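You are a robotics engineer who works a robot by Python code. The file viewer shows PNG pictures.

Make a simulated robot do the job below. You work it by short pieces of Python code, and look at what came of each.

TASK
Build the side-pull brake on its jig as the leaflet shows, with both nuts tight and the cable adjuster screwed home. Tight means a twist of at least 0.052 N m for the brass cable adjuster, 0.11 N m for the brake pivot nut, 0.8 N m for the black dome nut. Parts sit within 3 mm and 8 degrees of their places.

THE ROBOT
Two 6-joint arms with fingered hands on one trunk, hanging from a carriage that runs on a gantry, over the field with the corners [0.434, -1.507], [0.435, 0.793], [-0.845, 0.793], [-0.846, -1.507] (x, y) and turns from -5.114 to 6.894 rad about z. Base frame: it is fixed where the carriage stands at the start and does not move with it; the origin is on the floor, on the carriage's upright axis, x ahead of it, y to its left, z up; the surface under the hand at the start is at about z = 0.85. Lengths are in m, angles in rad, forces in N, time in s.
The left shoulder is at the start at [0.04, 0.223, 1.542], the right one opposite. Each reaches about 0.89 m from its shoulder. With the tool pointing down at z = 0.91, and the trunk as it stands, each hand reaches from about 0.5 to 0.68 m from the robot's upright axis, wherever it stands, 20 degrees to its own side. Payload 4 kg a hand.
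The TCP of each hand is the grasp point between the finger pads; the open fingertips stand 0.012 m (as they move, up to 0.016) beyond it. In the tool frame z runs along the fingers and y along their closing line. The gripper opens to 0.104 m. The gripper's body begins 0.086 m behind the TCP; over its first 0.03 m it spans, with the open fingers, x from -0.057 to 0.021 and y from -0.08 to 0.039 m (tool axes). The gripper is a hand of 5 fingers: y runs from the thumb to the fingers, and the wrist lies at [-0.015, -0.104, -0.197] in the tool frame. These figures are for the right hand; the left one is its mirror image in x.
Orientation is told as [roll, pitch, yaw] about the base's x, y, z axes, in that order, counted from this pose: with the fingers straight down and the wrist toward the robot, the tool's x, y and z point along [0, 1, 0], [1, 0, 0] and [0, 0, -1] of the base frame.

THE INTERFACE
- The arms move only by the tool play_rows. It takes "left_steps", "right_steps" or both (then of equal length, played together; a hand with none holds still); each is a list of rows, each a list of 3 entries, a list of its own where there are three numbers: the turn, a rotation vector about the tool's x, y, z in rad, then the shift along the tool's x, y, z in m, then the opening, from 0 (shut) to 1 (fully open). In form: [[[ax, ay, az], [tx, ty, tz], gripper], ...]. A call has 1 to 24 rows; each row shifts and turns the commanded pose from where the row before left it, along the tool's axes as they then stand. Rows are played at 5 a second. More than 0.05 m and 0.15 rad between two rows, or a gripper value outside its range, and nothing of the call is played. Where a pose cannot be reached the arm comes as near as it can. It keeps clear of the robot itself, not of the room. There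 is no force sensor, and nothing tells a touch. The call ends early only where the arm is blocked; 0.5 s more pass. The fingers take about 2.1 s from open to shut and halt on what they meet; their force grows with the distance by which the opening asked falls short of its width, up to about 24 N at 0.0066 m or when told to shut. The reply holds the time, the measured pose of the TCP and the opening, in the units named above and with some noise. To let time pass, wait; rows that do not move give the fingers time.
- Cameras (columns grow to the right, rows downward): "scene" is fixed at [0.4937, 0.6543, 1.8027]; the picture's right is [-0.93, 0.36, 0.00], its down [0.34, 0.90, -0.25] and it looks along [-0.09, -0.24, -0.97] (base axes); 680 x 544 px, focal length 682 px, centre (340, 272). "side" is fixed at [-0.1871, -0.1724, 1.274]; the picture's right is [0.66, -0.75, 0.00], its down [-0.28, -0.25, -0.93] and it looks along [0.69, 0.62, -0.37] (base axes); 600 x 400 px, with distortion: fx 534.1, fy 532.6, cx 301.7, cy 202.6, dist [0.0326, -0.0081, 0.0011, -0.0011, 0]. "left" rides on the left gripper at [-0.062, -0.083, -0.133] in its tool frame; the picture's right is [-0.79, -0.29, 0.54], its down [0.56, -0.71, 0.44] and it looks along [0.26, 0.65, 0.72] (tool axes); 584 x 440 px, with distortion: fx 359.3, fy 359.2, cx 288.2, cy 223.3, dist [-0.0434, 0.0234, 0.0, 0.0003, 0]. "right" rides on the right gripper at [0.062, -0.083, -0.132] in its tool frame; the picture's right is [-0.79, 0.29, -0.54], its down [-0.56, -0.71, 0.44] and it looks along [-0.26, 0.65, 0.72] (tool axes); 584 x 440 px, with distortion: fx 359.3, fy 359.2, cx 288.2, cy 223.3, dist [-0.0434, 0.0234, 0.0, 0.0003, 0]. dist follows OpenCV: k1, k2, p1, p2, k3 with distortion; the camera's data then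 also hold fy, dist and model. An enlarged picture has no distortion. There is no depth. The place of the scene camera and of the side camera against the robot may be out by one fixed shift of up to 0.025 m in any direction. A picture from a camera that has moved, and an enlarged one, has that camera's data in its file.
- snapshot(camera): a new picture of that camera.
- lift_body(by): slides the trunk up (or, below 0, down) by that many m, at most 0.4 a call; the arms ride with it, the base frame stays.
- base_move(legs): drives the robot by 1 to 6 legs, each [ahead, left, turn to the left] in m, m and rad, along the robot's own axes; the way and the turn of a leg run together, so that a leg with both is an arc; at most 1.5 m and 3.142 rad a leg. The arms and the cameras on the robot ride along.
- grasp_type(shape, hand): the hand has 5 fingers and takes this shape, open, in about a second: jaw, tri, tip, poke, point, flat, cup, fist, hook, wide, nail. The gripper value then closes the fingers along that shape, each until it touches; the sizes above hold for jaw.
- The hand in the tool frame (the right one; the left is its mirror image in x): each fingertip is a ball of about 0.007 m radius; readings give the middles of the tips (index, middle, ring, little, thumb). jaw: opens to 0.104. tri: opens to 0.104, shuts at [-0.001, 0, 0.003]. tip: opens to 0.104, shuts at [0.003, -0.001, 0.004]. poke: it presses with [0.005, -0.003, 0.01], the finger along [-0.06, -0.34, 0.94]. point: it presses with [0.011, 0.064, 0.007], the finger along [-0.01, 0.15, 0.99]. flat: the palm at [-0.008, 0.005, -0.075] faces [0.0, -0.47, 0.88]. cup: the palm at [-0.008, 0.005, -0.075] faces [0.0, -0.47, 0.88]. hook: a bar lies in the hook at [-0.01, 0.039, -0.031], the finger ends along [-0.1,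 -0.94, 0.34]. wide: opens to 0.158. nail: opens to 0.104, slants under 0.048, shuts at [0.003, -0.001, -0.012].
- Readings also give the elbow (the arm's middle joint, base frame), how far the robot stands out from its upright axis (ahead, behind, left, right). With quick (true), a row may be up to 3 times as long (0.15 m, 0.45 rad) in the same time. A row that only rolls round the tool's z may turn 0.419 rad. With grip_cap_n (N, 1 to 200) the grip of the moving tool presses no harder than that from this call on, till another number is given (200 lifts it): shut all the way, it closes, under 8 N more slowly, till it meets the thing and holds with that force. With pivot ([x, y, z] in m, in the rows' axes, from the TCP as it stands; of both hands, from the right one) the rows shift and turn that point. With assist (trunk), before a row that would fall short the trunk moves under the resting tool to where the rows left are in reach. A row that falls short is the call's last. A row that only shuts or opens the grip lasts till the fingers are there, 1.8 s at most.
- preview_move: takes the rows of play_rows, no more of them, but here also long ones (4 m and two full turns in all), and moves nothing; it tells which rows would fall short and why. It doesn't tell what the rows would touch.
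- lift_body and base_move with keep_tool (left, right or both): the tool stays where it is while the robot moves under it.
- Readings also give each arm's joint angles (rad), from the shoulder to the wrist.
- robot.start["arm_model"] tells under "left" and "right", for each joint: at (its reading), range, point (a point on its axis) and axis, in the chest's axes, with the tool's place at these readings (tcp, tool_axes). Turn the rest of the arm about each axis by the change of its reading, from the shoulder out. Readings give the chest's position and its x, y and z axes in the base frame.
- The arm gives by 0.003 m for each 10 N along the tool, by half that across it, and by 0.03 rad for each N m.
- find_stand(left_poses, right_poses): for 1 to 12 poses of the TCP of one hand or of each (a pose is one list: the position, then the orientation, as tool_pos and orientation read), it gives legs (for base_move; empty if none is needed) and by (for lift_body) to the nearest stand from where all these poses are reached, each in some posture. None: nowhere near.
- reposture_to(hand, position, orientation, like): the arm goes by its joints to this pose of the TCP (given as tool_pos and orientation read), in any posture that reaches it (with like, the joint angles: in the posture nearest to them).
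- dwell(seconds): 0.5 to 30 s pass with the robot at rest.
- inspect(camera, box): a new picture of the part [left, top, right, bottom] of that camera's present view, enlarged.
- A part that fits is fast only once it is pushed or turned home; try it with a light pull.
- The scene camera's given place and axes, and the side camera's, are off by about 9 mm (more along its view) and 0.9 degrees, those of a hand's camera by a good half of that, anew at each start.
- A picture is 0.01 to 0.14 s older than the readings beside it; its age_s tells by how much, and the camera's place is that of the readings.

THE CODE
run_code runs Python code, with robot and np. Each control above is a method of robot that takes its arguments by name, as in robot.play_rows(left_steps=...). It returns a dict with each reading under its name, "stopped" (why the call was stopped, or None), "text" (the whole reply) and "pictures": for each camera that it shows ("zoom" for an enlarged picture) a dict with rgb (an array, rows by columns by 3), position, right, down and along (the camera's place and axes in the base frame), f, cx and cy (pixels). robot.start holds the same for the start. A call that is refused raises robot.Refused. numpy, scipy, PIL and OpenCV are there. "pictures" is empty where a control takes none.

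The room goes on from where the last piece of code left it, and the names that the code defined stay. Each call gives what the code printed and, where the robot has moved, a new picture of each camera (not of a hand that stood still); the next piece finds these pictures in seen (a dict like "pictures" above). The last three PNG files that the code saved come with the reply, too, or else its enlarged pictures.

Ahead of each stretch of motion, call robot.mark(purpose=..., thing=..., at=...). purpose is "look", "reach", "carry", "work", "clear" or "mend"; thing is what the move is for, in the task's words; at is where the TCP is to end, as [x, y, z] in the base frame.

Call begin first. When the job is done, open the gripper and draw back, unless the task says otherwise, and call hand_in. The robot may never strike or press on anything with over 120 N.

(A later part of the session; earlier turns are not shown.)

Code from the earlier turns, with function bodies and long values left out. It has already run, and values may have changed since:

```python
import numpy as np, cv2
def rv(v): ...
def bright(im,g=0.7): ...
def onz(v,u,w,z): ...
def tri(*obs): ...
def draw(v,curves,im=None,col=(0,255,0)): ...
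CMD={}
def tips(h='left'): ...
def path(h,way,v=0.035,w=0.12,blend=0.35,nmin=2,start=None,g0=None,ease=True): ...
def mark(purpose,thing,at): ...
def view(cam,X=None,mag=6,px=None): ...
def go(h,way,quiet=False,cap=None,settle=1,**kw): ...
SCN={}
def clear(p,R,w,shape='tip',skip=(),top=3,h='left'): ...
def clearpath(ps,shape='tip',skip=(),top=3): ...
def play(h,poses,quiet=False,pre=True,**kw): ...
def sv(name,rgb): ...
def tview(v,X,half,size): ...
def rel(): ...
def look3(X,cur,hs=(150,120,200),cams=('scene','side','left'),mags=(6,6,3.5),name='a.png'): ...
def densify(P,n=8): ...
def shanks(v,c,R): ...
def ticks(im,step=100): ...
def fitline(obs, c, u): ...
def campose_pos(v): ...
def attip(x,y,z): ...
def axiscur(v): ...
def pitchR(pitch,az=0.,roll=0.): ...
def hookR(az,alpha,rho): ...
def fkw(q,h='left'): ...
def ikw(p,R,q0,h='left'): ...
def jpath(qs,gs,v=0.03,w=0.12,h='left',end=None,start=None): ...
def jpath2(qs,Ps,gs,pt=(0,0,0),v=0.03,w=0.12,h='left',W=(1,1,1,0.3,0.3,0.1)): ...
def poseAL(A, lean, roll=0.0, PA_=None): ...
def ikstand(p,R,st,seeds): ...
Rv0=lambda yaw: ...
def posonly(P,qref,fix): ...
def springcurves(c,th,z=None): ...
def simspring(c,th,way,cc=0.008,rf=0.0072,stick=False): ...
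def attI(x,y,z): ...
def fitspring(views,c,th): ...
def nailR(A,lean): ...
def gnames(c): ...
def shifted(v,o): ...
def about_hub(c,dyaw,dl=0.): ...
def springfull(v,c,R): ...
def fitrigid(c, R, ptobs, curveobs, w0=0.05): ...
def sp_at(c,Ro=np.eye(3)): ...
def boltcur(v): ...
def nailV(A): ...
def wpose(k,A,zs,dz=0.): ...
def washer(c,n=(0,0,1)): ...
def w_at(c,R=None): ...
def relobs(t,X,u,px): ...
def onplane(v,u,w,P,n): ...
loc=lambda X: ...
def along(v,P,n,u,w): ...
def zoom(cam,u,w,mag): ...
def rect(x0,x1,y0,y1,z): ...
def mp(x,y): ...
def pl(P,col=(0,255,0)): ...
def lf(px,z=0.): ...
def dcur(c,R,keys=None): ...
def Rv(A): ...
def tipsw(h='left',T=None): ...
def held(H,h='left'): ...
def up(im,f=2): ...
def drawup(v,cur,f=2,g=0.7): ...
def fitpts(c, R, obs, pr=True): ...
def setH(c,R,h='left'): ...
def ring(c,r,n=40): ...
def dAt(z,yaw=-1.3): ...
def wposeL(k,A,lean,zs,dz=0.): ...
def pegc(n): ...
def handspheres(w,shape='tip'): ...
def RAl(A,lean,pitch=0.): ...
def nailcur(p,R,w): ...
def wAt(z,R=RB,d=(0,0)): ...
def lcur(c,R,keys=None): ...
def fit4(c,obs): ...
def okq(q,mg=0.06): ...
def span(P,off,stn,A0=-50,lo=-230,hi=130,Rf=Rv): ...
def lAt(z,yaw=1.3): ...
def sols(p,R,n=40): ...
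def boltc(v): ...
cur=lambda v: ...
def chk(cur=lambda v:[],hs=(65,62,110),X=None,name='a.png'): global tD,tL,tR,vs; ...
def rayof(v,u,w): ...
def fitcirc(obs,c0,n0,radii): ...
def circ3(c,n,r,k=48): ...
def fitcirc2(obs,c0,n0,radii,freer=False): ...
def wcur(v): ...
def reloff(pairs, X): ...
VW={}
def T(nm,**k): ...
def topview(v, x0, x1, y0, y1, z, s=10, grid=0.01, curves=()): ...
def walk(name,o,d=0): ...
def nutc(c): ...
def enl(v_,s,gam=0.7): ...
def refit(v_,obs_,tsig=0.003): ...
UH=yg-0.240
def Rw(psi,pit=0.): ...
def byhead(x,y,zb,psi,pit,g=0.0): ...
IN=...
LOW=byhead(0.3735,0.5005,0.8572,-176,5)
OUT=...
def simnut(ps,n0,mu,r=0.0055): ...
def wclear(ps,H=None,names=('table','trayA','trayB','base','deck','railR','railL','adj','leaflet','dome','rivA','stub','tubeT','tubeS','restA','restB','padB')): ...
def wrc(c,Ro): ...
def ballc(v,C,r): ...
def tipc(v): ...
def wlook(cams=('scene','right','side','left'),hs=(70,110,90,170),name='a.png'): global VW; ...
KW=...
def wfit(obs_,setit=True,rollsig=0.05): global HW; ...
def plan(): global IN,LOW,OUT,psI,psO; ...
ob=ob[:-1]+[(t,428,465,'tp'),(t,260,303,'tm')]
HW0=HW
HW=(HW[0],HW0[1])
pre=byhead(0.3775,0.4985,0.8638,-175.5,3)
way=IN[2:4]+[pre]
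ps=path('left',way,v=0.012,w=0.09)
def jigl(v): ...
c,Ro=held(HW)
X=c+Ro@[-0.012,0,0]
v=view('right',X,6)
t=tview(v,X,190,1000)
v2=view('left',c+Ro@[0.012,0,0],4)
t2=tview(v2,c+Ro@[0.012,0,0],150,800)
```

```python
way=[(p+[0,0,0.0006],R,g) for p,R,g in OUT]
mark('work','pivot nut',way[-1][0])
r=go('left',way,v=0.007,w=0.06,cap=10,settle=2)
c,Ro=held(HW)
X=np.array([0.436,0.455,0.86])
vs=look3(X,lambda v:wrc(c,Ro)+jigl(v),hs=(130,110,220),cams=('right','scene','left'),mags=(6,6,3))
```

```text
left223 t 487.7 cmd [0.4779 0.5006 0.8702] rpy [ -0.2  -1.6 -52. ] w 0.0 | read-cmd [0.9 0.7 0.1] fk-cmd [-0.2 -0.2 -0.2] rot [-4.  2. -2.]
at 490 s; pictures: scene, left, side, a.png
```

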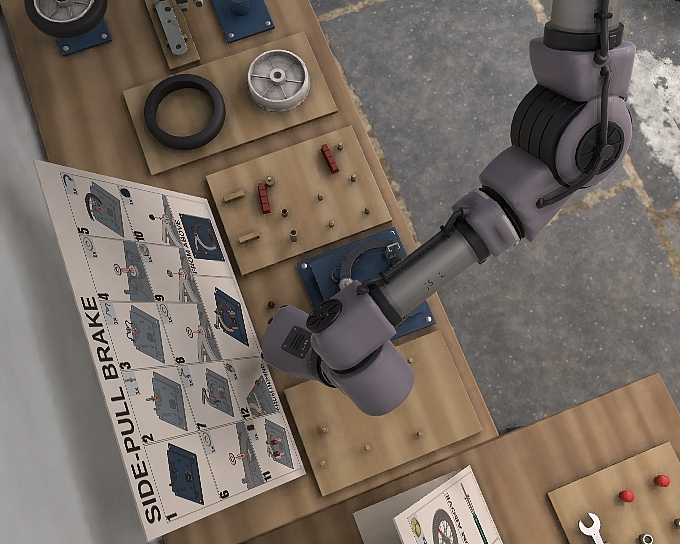

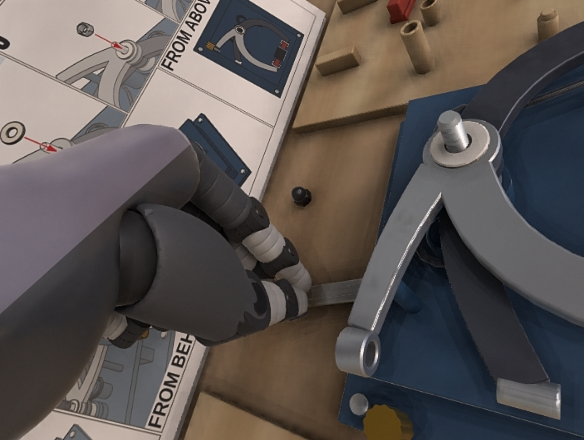

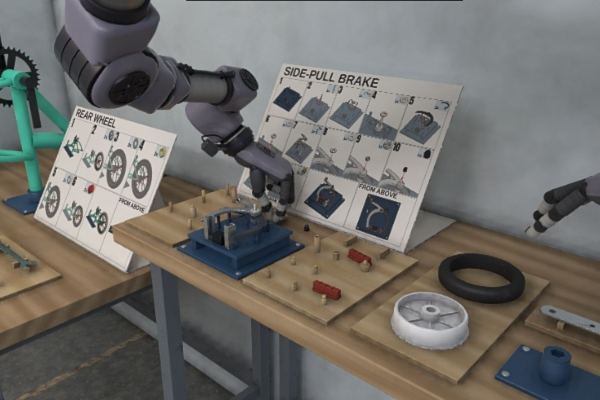

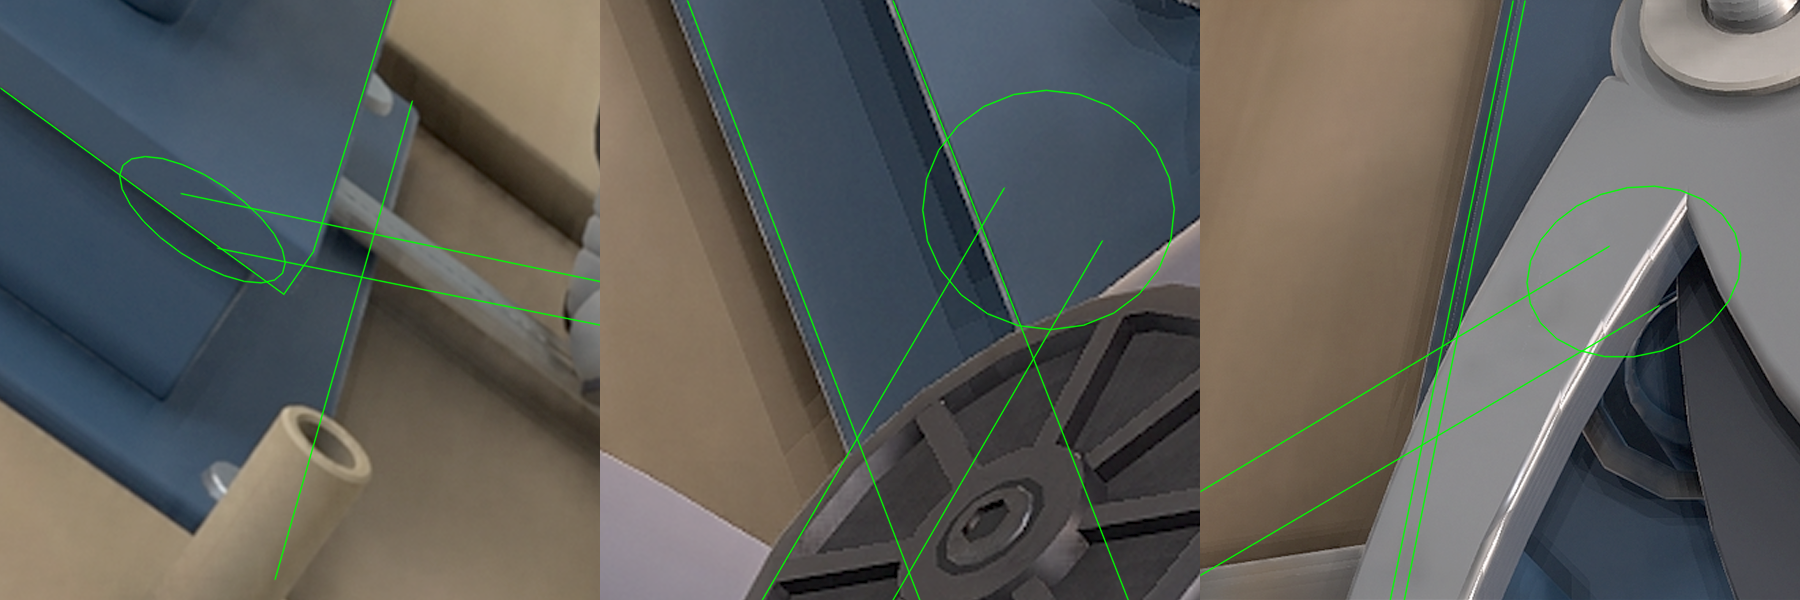

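```python
X=np.array([0.475,0.497,0.86])
v=view('right',X,5); t=tview(v,X,220,900)
v2=view('side',X,6); t2=tview(v2,X,170,900)
sv('a.png',np.hstack([draw(t,[]),draw(t2,[])]))
v3=view('left',X,3); t3=tview(v3,X,220,900)
v4=view('scene',X,5); t4=tview(v4,X,220,900)
sv('b.png',np.hstack([draw(t3,[]),draw(t4,[])]))
print(np.round(tipsw()*1000,1))
```

```text
[[477.5 491.9 866.7]
 [486.7 505.4 867.2]
 [494.6 523.1 935.2]
 [505.9 534.5 939.5]
 [476.1 502.2 867.1]]
at 494 s; pictures: a.png, b.png
```

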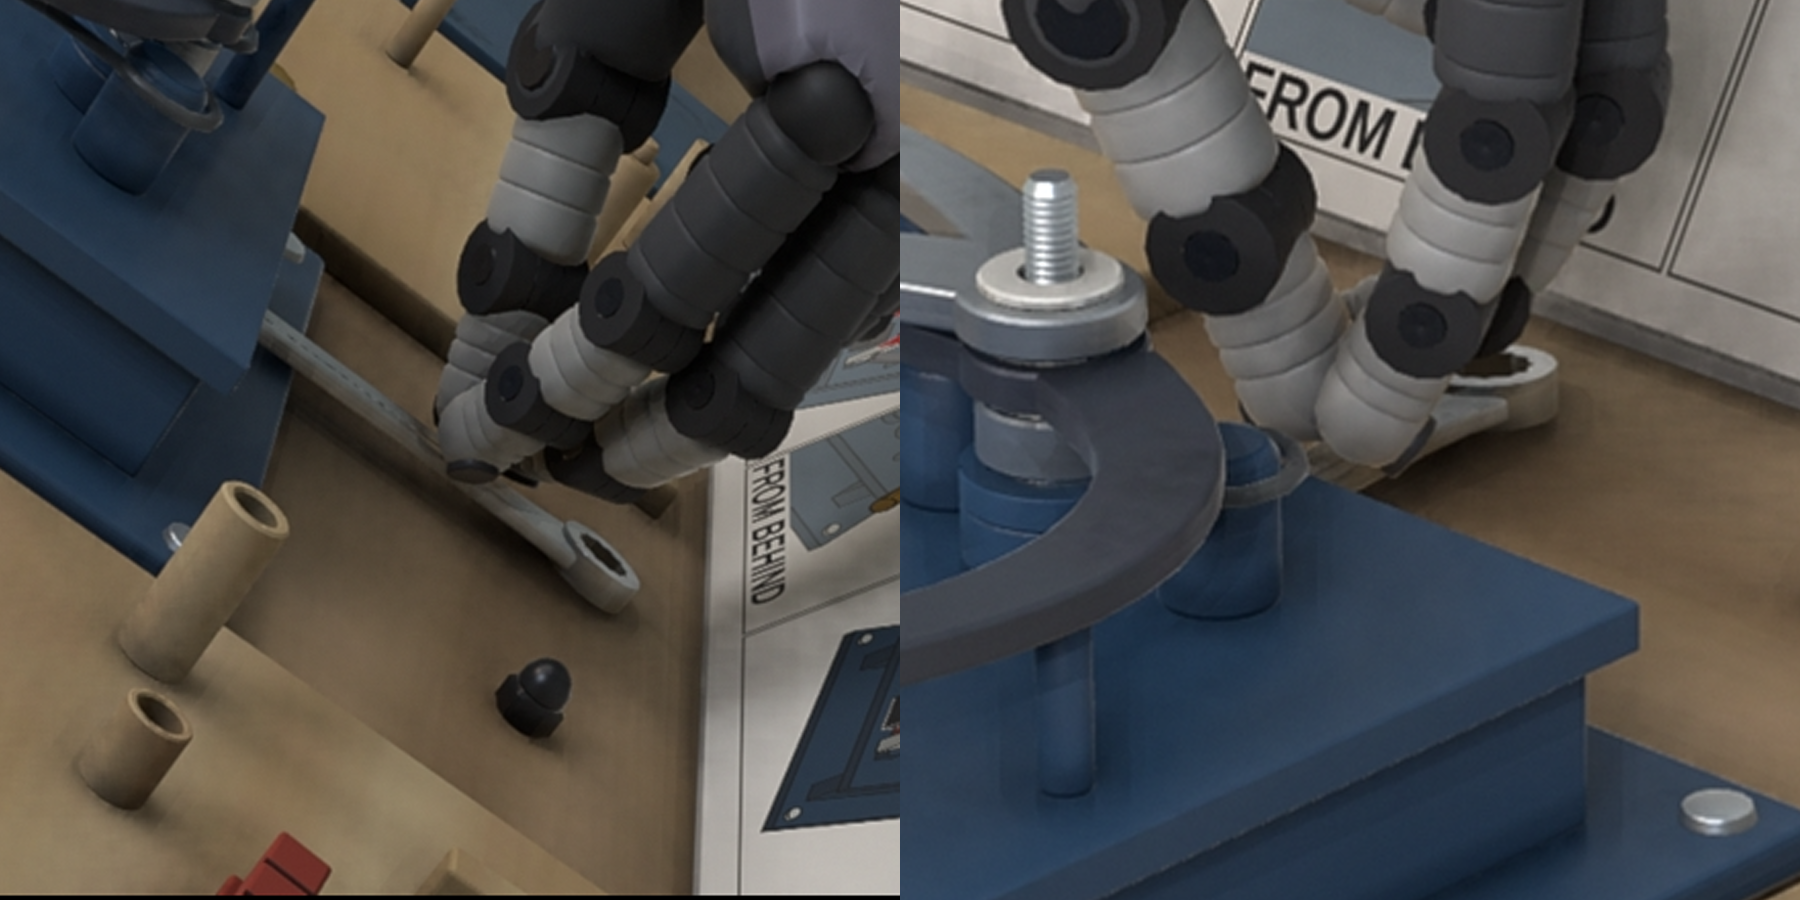

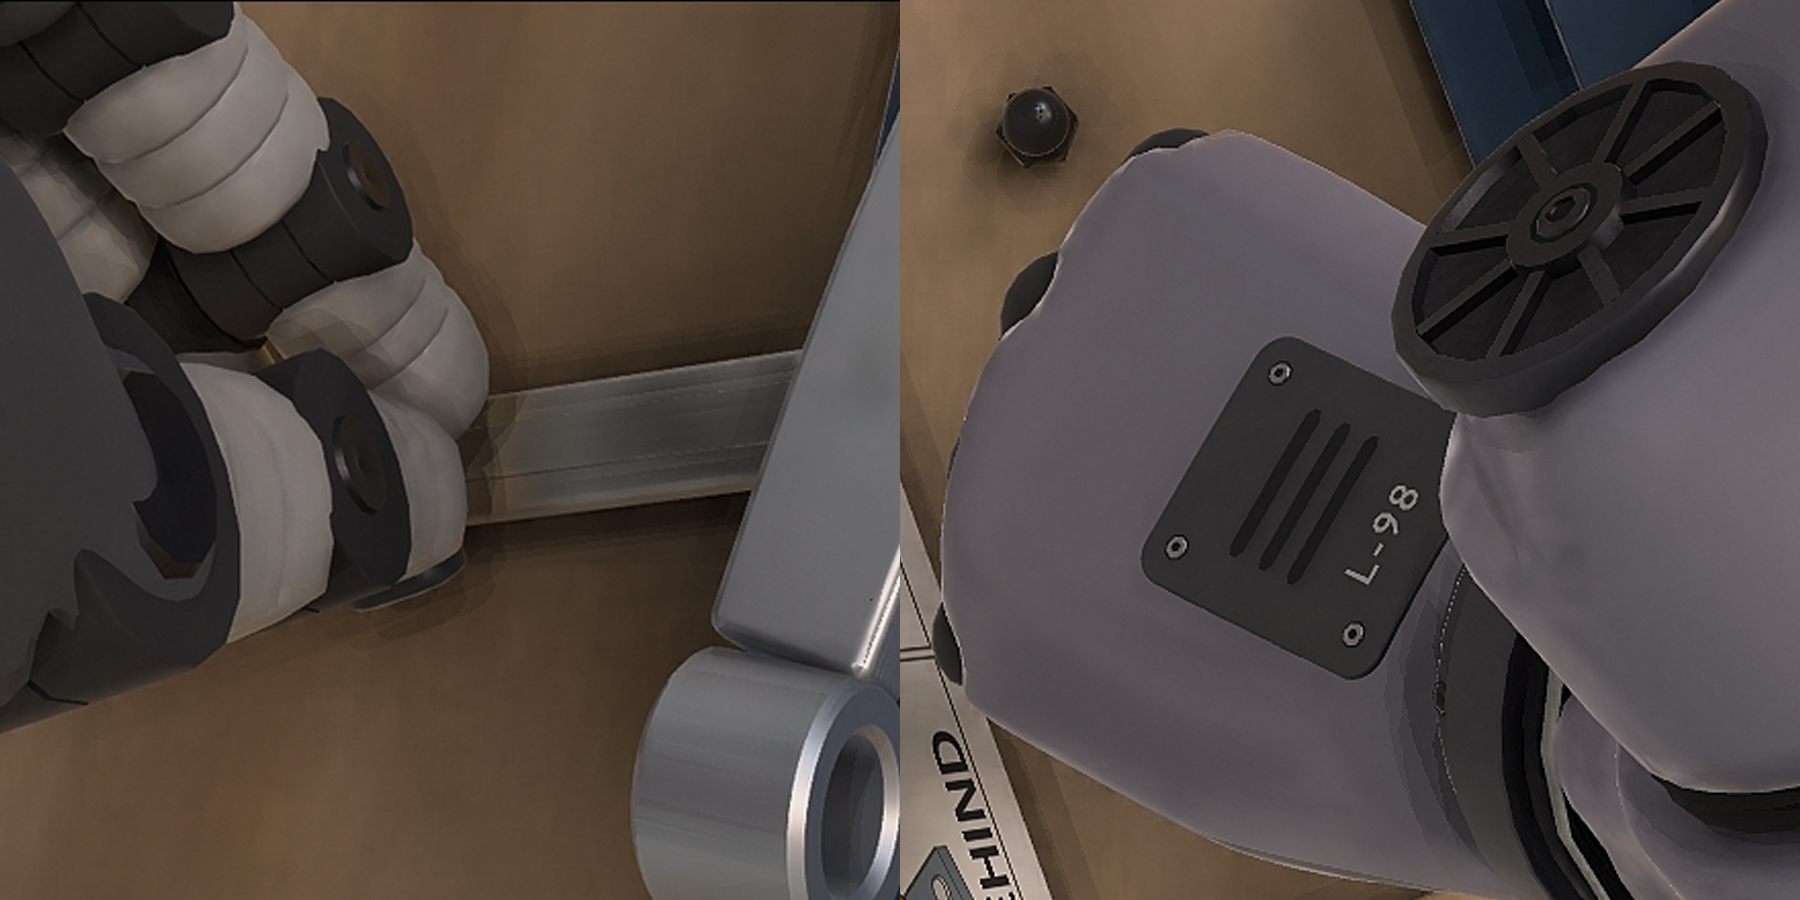

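```python
Xr_,res=tri((t,598,552),(t2,600,362)); print('ring',Xr_,res)
for z_ in (0.858,0.860,0.862):
    a_=onz(t3,490,458,z_); b_=onz(t3,775,421,z_); print(z_,a_,b_,np.degrees(np.arctan2(*(b_-a_)[[1,0]])),'right',onz(t,268,322,z_),onz(t,430,425,z_))
```

```text
ring [0.508  0.5035 0.8591] [0.23 0.23]
0.858 [0.4724 0.4967 0.858 ] [0.4482 0.4908 0.858 ] -166.34400700943596 right [0.4378 0.4998 0.858 ] [0.4712 0.5068 0.858 ]
0.86 [0.471  0.4972 0.86  ] [0.4472 0.4914 0.86  ] -166.34400700943596 right [0.4372 0.4942 0.86  ] [0.4703 0.5012 0.86  ]
0.862 [0.4696 0.4976 0.862 ] [0.4461 0.4919 0.862 ] -166.34400700943593 right [0.4366 0.4886 0.862 ] [0.4694 0.4955 0.862 ]
at 494 s; pictures: none, as the robot has not moved
```

```python
psi1=-167.5
g1=np.array([0.4612,0.4939,0.8576]); R1w=Rw(psi1,-1.5)
Rg1=Rv(psi1+90); pg1=np.array([g1[0],g1[1],0.8577])-Rg1@np.array([0.001,-0.0003,0.0040])
SCN['table']=('box',[0.272,-1.0,0.82],[0.72,0.722,0.8505]); SCN['base']=('box',[0.2897,0.394,0.85],[0.4445,0.548,0.8565])
print(pg1,clear(pg1,Rg1,0.02,'tri',skip=('wrench','ring'),top=6))
p0,R0c=CMD['left']
way=[(p0+[0,0,0.004],R0c,0.06),(pg1+[0.003,0,0.012],Rg1,0.22),(pg1+[0,0,0.004],Rg1,0.2)]
ps=path('left',way,v=0.01,w=0.1); print(len(ps),clearpath(ps,'tri',skip=('wrench','ring'),top=4))
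mark('mend','wrench',pg1+[0,0,0.004])
r=go('left',way,v=0.01,w=0.1,cap=200,settle=2)
print(np.round(tipsw()*1000,1))
cW1=Xr_-R1w@KW['ring']
chk(lambda v:tipc(v)+wrc(cW1,R1w),X=g1+[0.006,0,0.003],hs=(150,130,200))
```

```text
[0.4603 0.4934 0.8617] [(-0.3, 'index', 'table'), (-0.3, 'middle', 'table'), (-0.3, 'thumb', 'table'), (3.6, 'thumb', 'base'), (5.2, 'index', 'base'), (13.9, 'thumb', 'eye')]
8 [(3.7, 'index', 'table', 7), (3.7, 'middle', 'table', 7), (3.7, 'thumb', 'table', 7), (4.8, 'thumb', 'base', 7)]
left224 t 496.9 cmd [0.4603 0.4934 0.8657] rpy [  0.   -0.3 -77.3] w 0.0207 | read-cmd [-1.1  0.9 -3. ] fk-cmd [-0.8 -0.3 -1.3] rot [-5. -1.  4.] 
[[457.  475.5 861.5]
 [473.9 477.7 861.7]
 [484.2 505.7 920.7]
 [499.5 511.1 928.2]
 [456.1 511.4 863. ]]
at 497 s; pictures: scene, left, side, a.png
```

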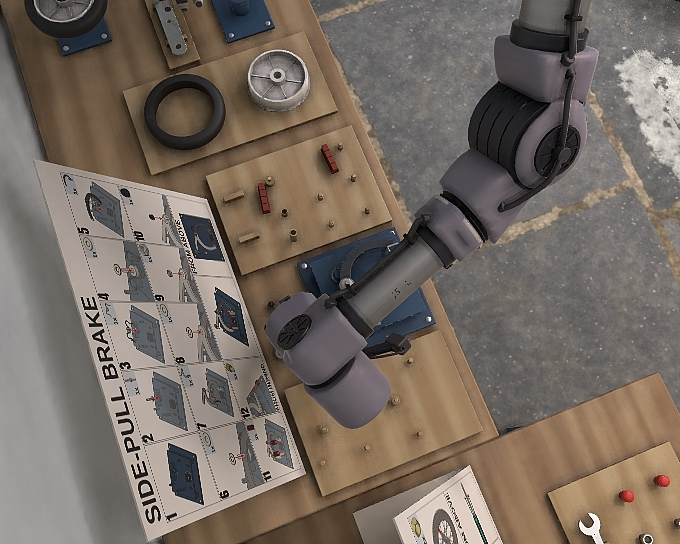

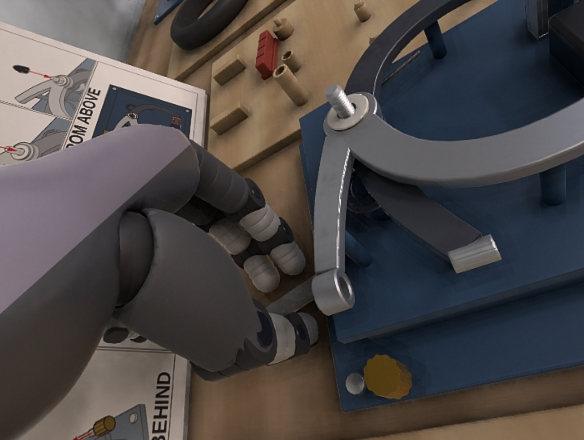

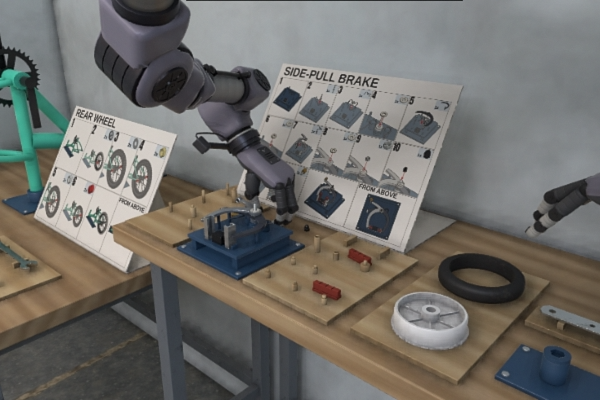

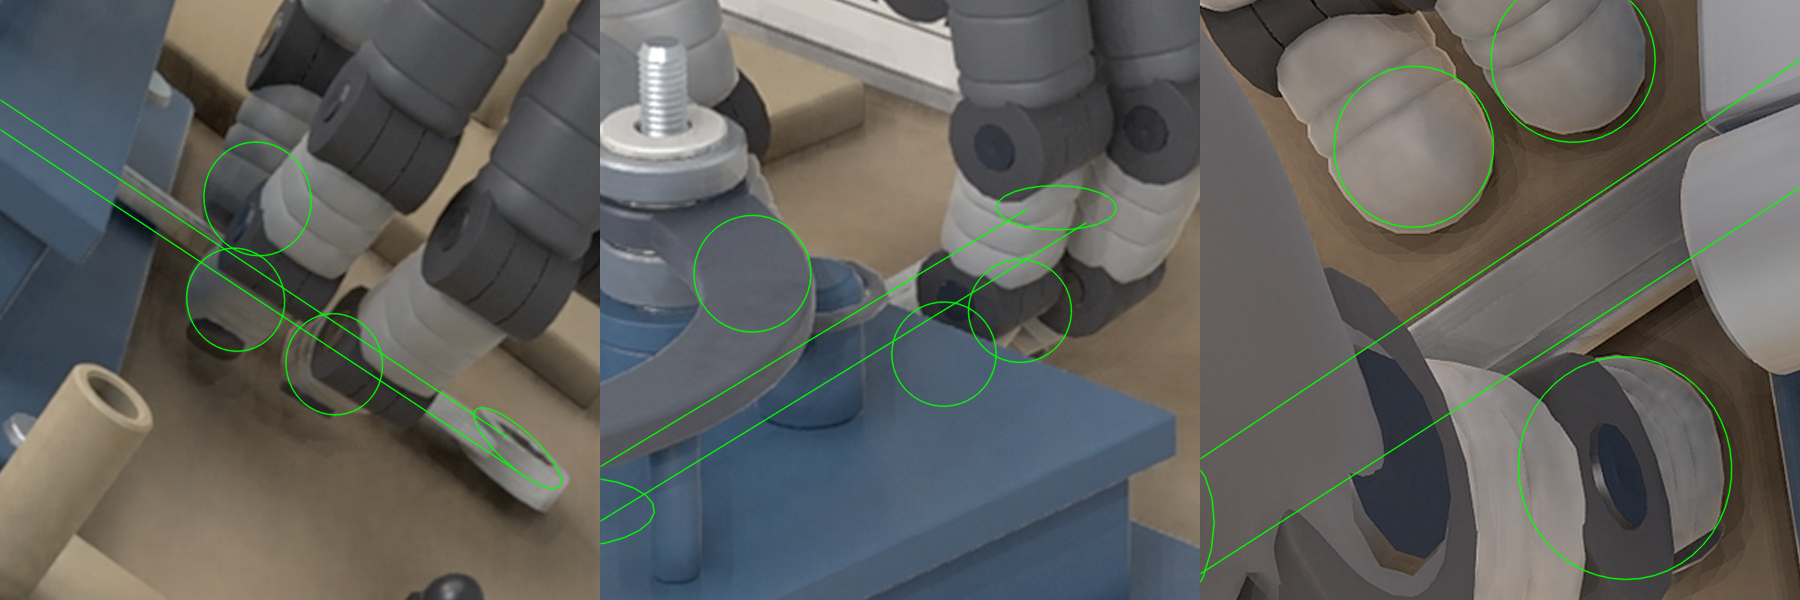

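```python
pg1=pg1+[0.0003,0,0.0004]
mark('mend','wrench',pg1)
r=go('left',[(pg1,Rg1,0.19)],v=0.003,settle=1)
r=play('left',[(pg1,Rg1,g_) for g_ in (0.15,0.11,0.07,0.0,0.0)],grip_cap_n=9)
print(np.round(tipsw()*1000,1))
chk(lambda v:tipc(v)+wrc(cW1,R1w),X=g1+[0.012,0,0.003],hs=(150,130,200))
```

```text
left225 t 498.1 cmd [0.4606 0.4934 0.8621] rpy [  0.1  -0.1 -77.2] w 0.0208 | read-cmd [-0.8  2.4 -0.9] fk-cmd [-0.1 -0.5  0.5] rot [-1. -1.  5.] 
left226 t 499.8 cmd [0.4606 0.4934 0.8621] rpy [  0.1  -0.2 -77.3] w 0.0141 | read-cmd [-0.6  1.1 -0.5] fk-cmd [ 0.6 -0.8 -0.1] rot [-3. -2.  4.] 
[[456.4 479.2 858.7]
 [472.7 484.3 859. ]
 [485.9 504.1 926.8]
 [500.5 510.3 932.1]
 [458.4 501.1 861.5]]
at 500 s; pictures: scene, left, side, a.png
```

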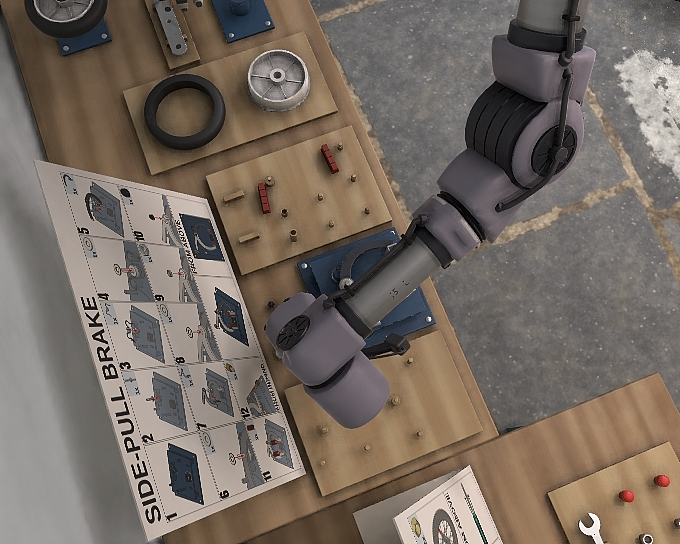

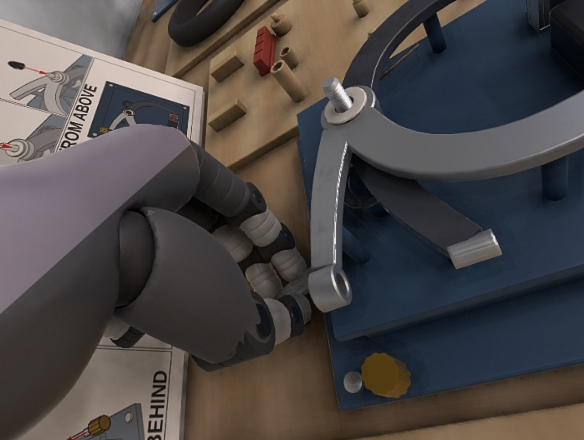

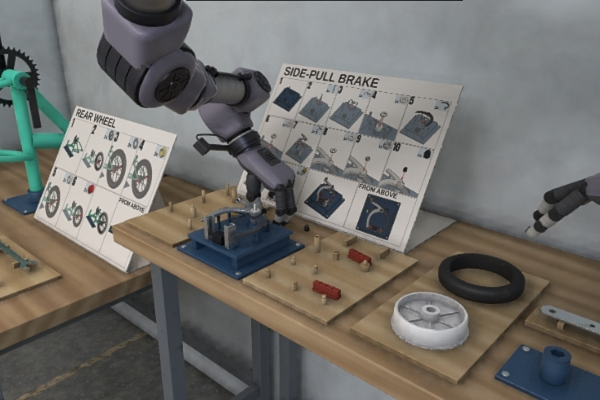

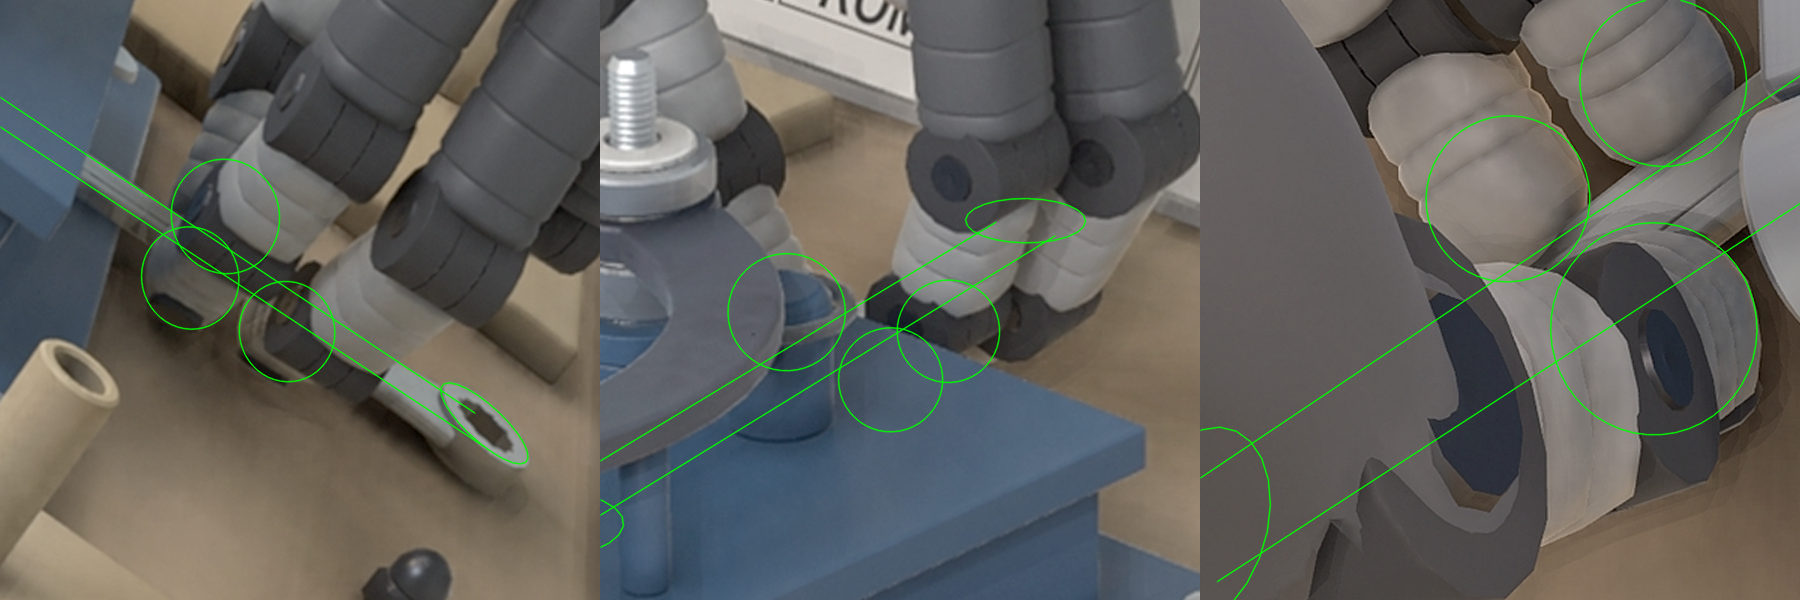

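```python
print(np.round(tips()*1000,1))
mark('mend','wrench',pg1+[0,0,0.0018])
r=go('left',[(pg1+[0,0,0.0018],Rg1,0.0)],v=0.002,cap=9,settle=2)
print(np.round(tips()*1000,1))
X=g1+[0.02,0.003,0.003]
v=view('right',X,6); t=tview(v,X,150,900)
v3=view('left',g1,5); t3=tview(v3,g1,200,900)
sv('a.png',np.hstack([draw(t,wrc(cW1,R1w)[1:2]),draw(t3,wrc(cW1,R1w))]))
```

```text
[[ -7.2  12.9   3.4]
 [  9.9  11.5   3.1]
 [ 27.   -5.  -64.7]
 [ 42.6  -7.9 -70. ]
 [ -0.5  -8.    0.6]]
left227 t 501.3 cmd [0.4606 0.4934 0.8639] rpy [  0.1  -0.1 -77.3] w 0.0109 | read-cmd [-0.1  1.3 -0.3] fk-cmd [ 0.7 -1.   0.6] rot [-1. -2.  4.] 
[[ -6.1  11.    3.6]
 [ 10.2   9.9   3.1]
 [ 26.6  -7.  -62.5]
 [ 41.1  -8.3 -68.3]
 [ -0.7  -5.1   0.5]]
at 501 s; pictures: scene, left, side, a.png
```

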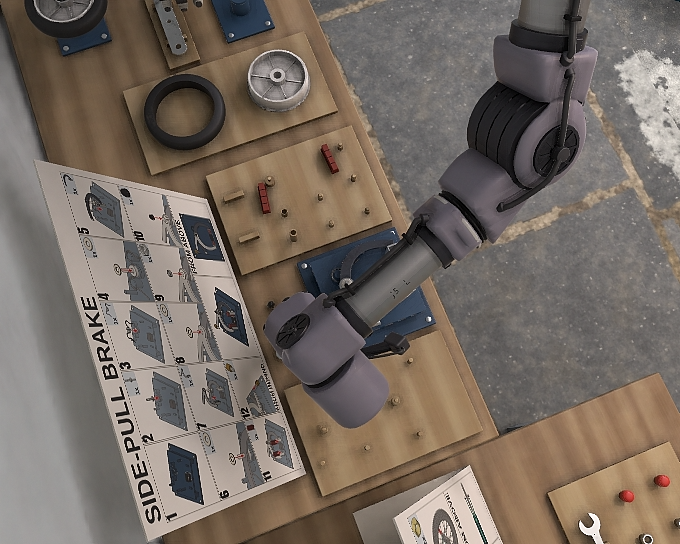

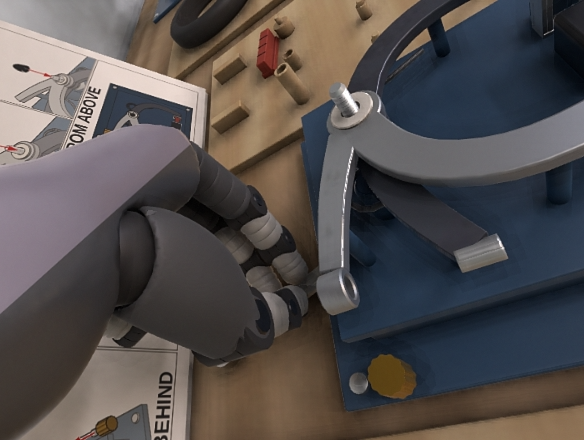

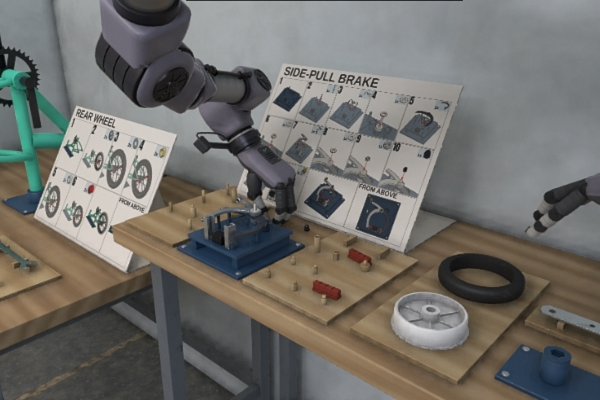

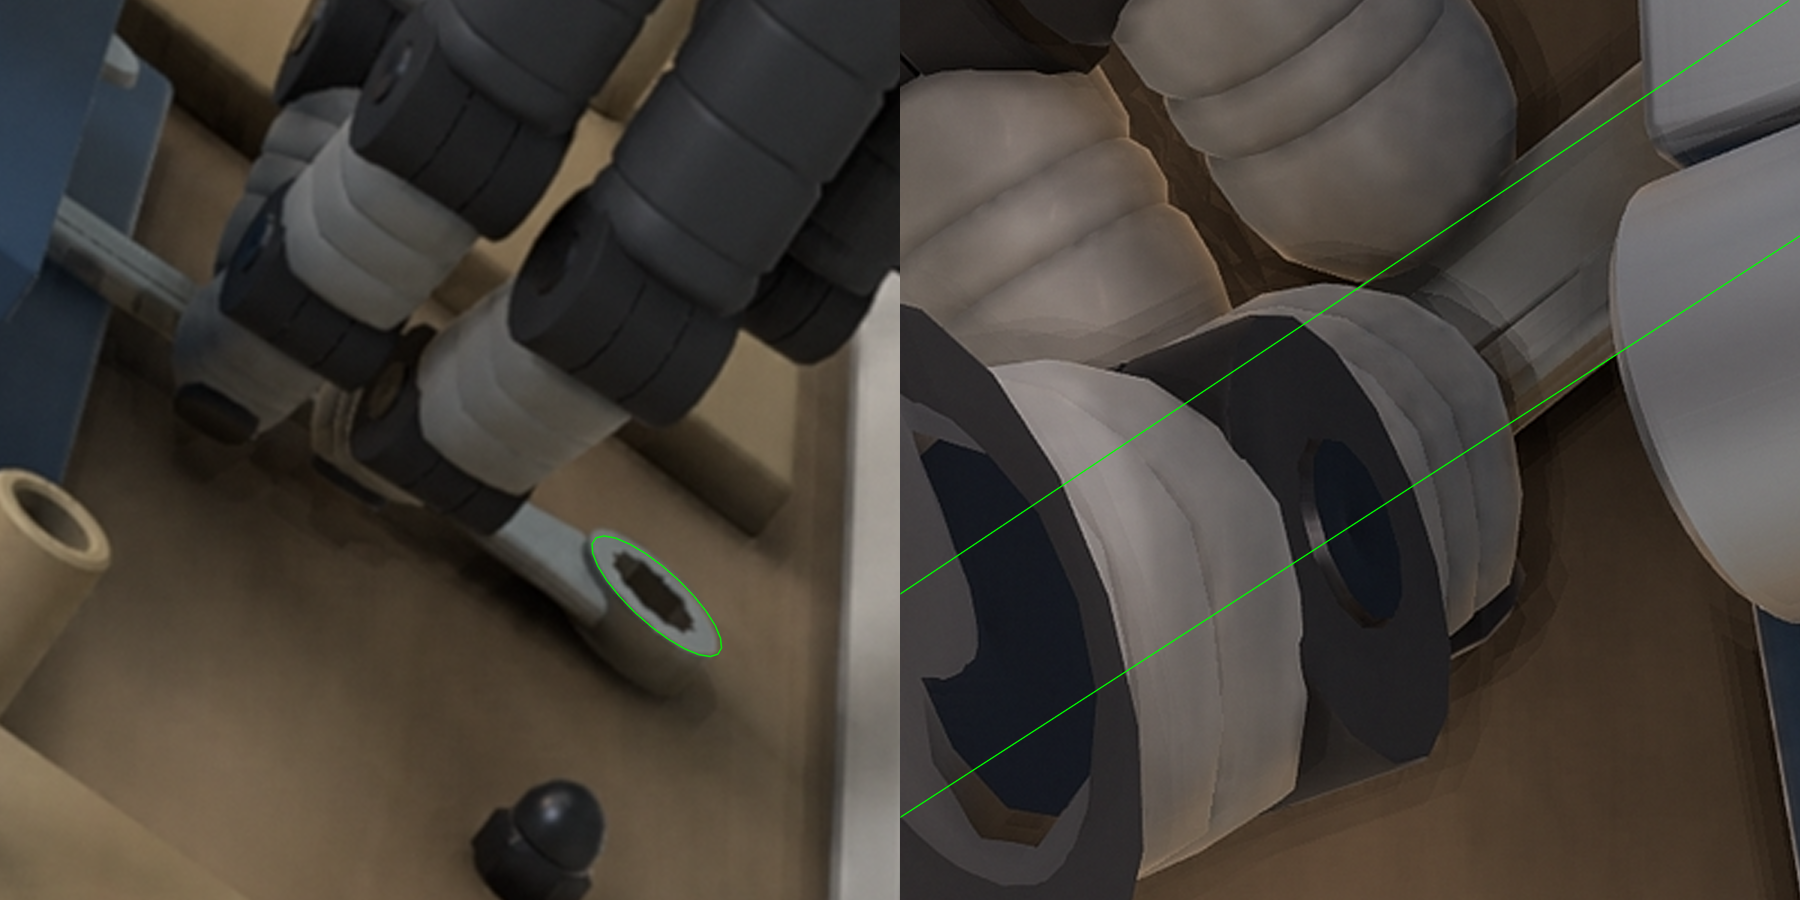

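```python
Rg2=rv(Rw(psi1)[:,0]*np.radians(2.0))@Rg1
print((Rg2@np.array([0,-0.012,0.0027]))[2],(Rg2@np.array([0,0.011,0.004]))[2])
pg2=pg1+[0.0003,-0.0012,-0.0019]
mark('mend','wrench',pg2)
p0=CMD['left'][0]
r=go('left',[(p0+[0,0,0.0008],Rg1,0.18),(pg2+[0,0,0.002],Rg2,0.18),(pg2,Rg2,0.18)],v=0.003,cap=200,settle=2)
print(np.round(tips()*1000,1)[[0,1,4]])
X=g1+[0.012,0.0,0.0]
v=view('right',X,6); t=tview(v,X,120,900)
v3=view('left',g1,5); t3=tview(v3,g1,260,900)
sv('a.png',np.hstack([draw(t,tipc(t)+wrc(cW1,R1w)[1:]),draw(t3,tipc(t3)+wrc(cW1,R1w))]))
```

```text
-0.0031171491933815704 -0.0036136688443488725
left228 t 503.4 cmd [0.4609 0.4922 0.8602] rpy [ -0.1  -2.  -77.1] w 0.0185 | read-cmd [-0.3  2.5  1.2] fk-cmd [ 0.8 -0.9  2.8] rot [-0.  1.  7.] 
[[ -7.8  15.9   4.4]
 [  9.9  16.9   3.9]
 [ -1.2 -16.7   2.7]]
at 503 s; pictures: scene, left, side, a.png
```

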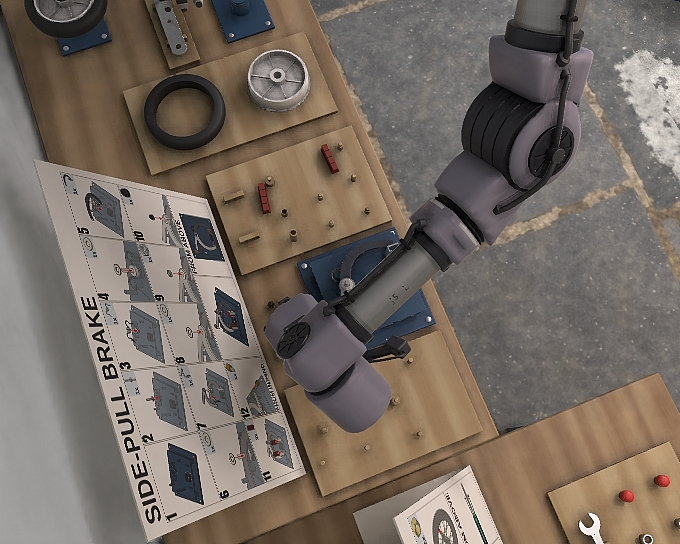

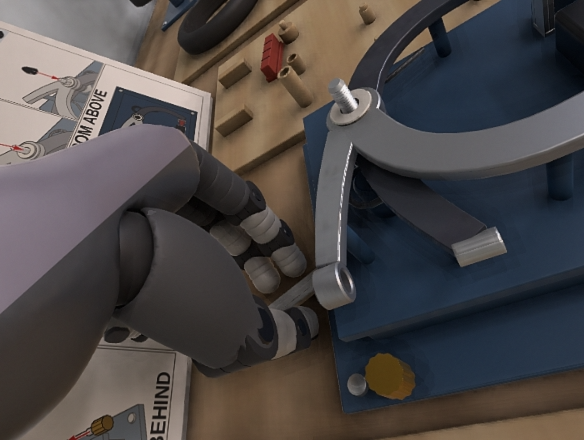

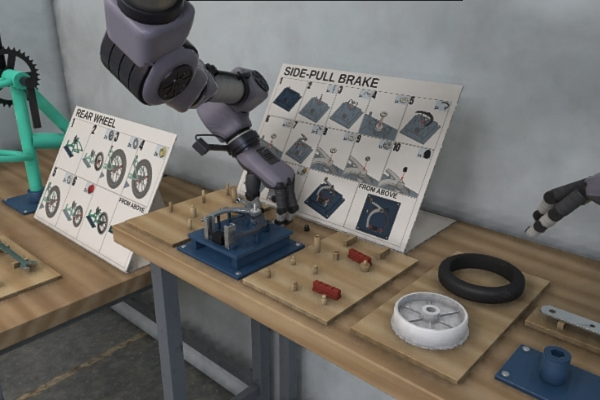

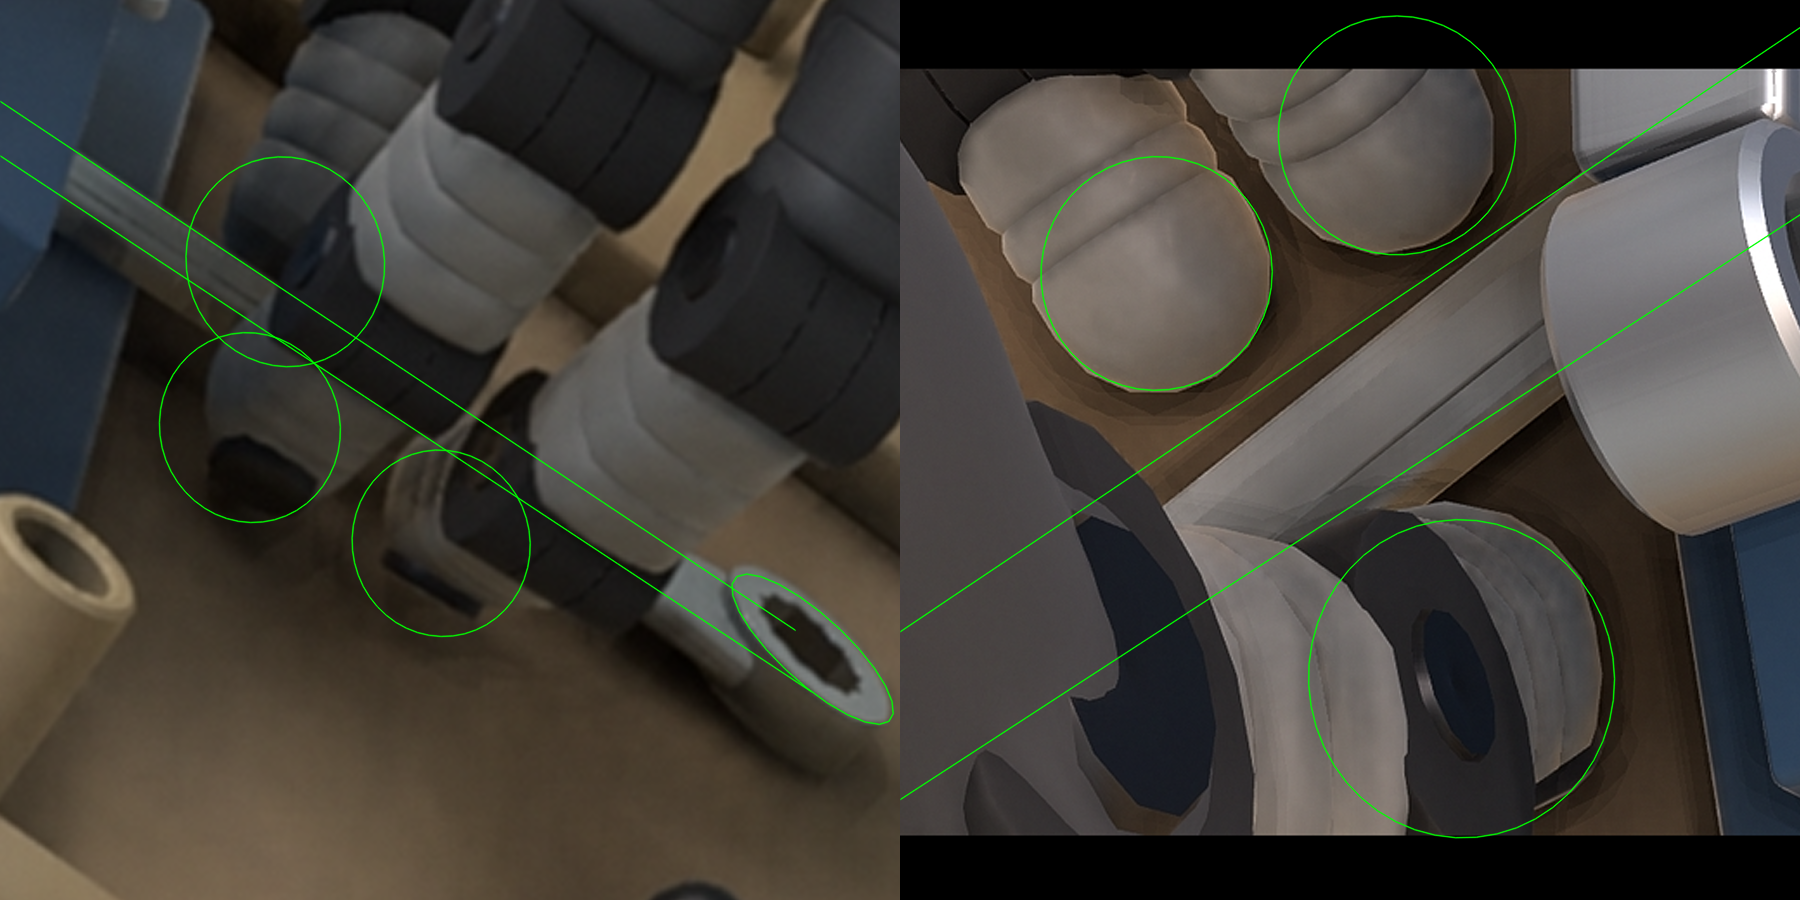

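```python
pg3=pg2+[0.0002,-0.0002,0.0026]
mark('mend','wrench',pg3)
r=go('left',[(pg3,Rg2,0.17)],v=0.003,settle=0)
r=play('left',[(pg3,Rg2,g_) for g_ in (0.13,0.10,0.07,0.0,0.0)],grip_cap_n=4)
print(np.round(tips()*1000,1)[[0,1,4]])
v=view('right',X,6); t=tview(v,X,120,900)
v3=view('left',g1,5); t3=tview(v3,g1,220,900)
sv('a.png',np.hstack([draw(t,tipc(t)+wrc(cW1,R1w)[1:]),draw(t3,tipc(t3)+wrc(cW1,R1w))]))
```

```text
left229 t 504.5 cmd [0.4611 0.492  0.8628] rpy [ -0.2  -2.  -77.2] w 0.0163 | read-cmd [-0.4  1.2  0.1] fk-cmd [ 1.  -1.2  1.5] rot [-1.  3.  5.] 
left230 t 505.8 cmd [0.4611 0.492  0.8628] rpy [ -0.2  -2.  -77.3] w 0.0142 | read-cmd [ 0.4  1.3 -0.9] fk-cmd [-0.2 -1.1 -0.8] rot [-1.  3.  3.] 
[[-6.9 13.1  3. ]
 [10.5 13.   3.1]
 [ 0.2 -9.7  2.6]]
at 506 s; pictures: scene, left, side, a.png
```

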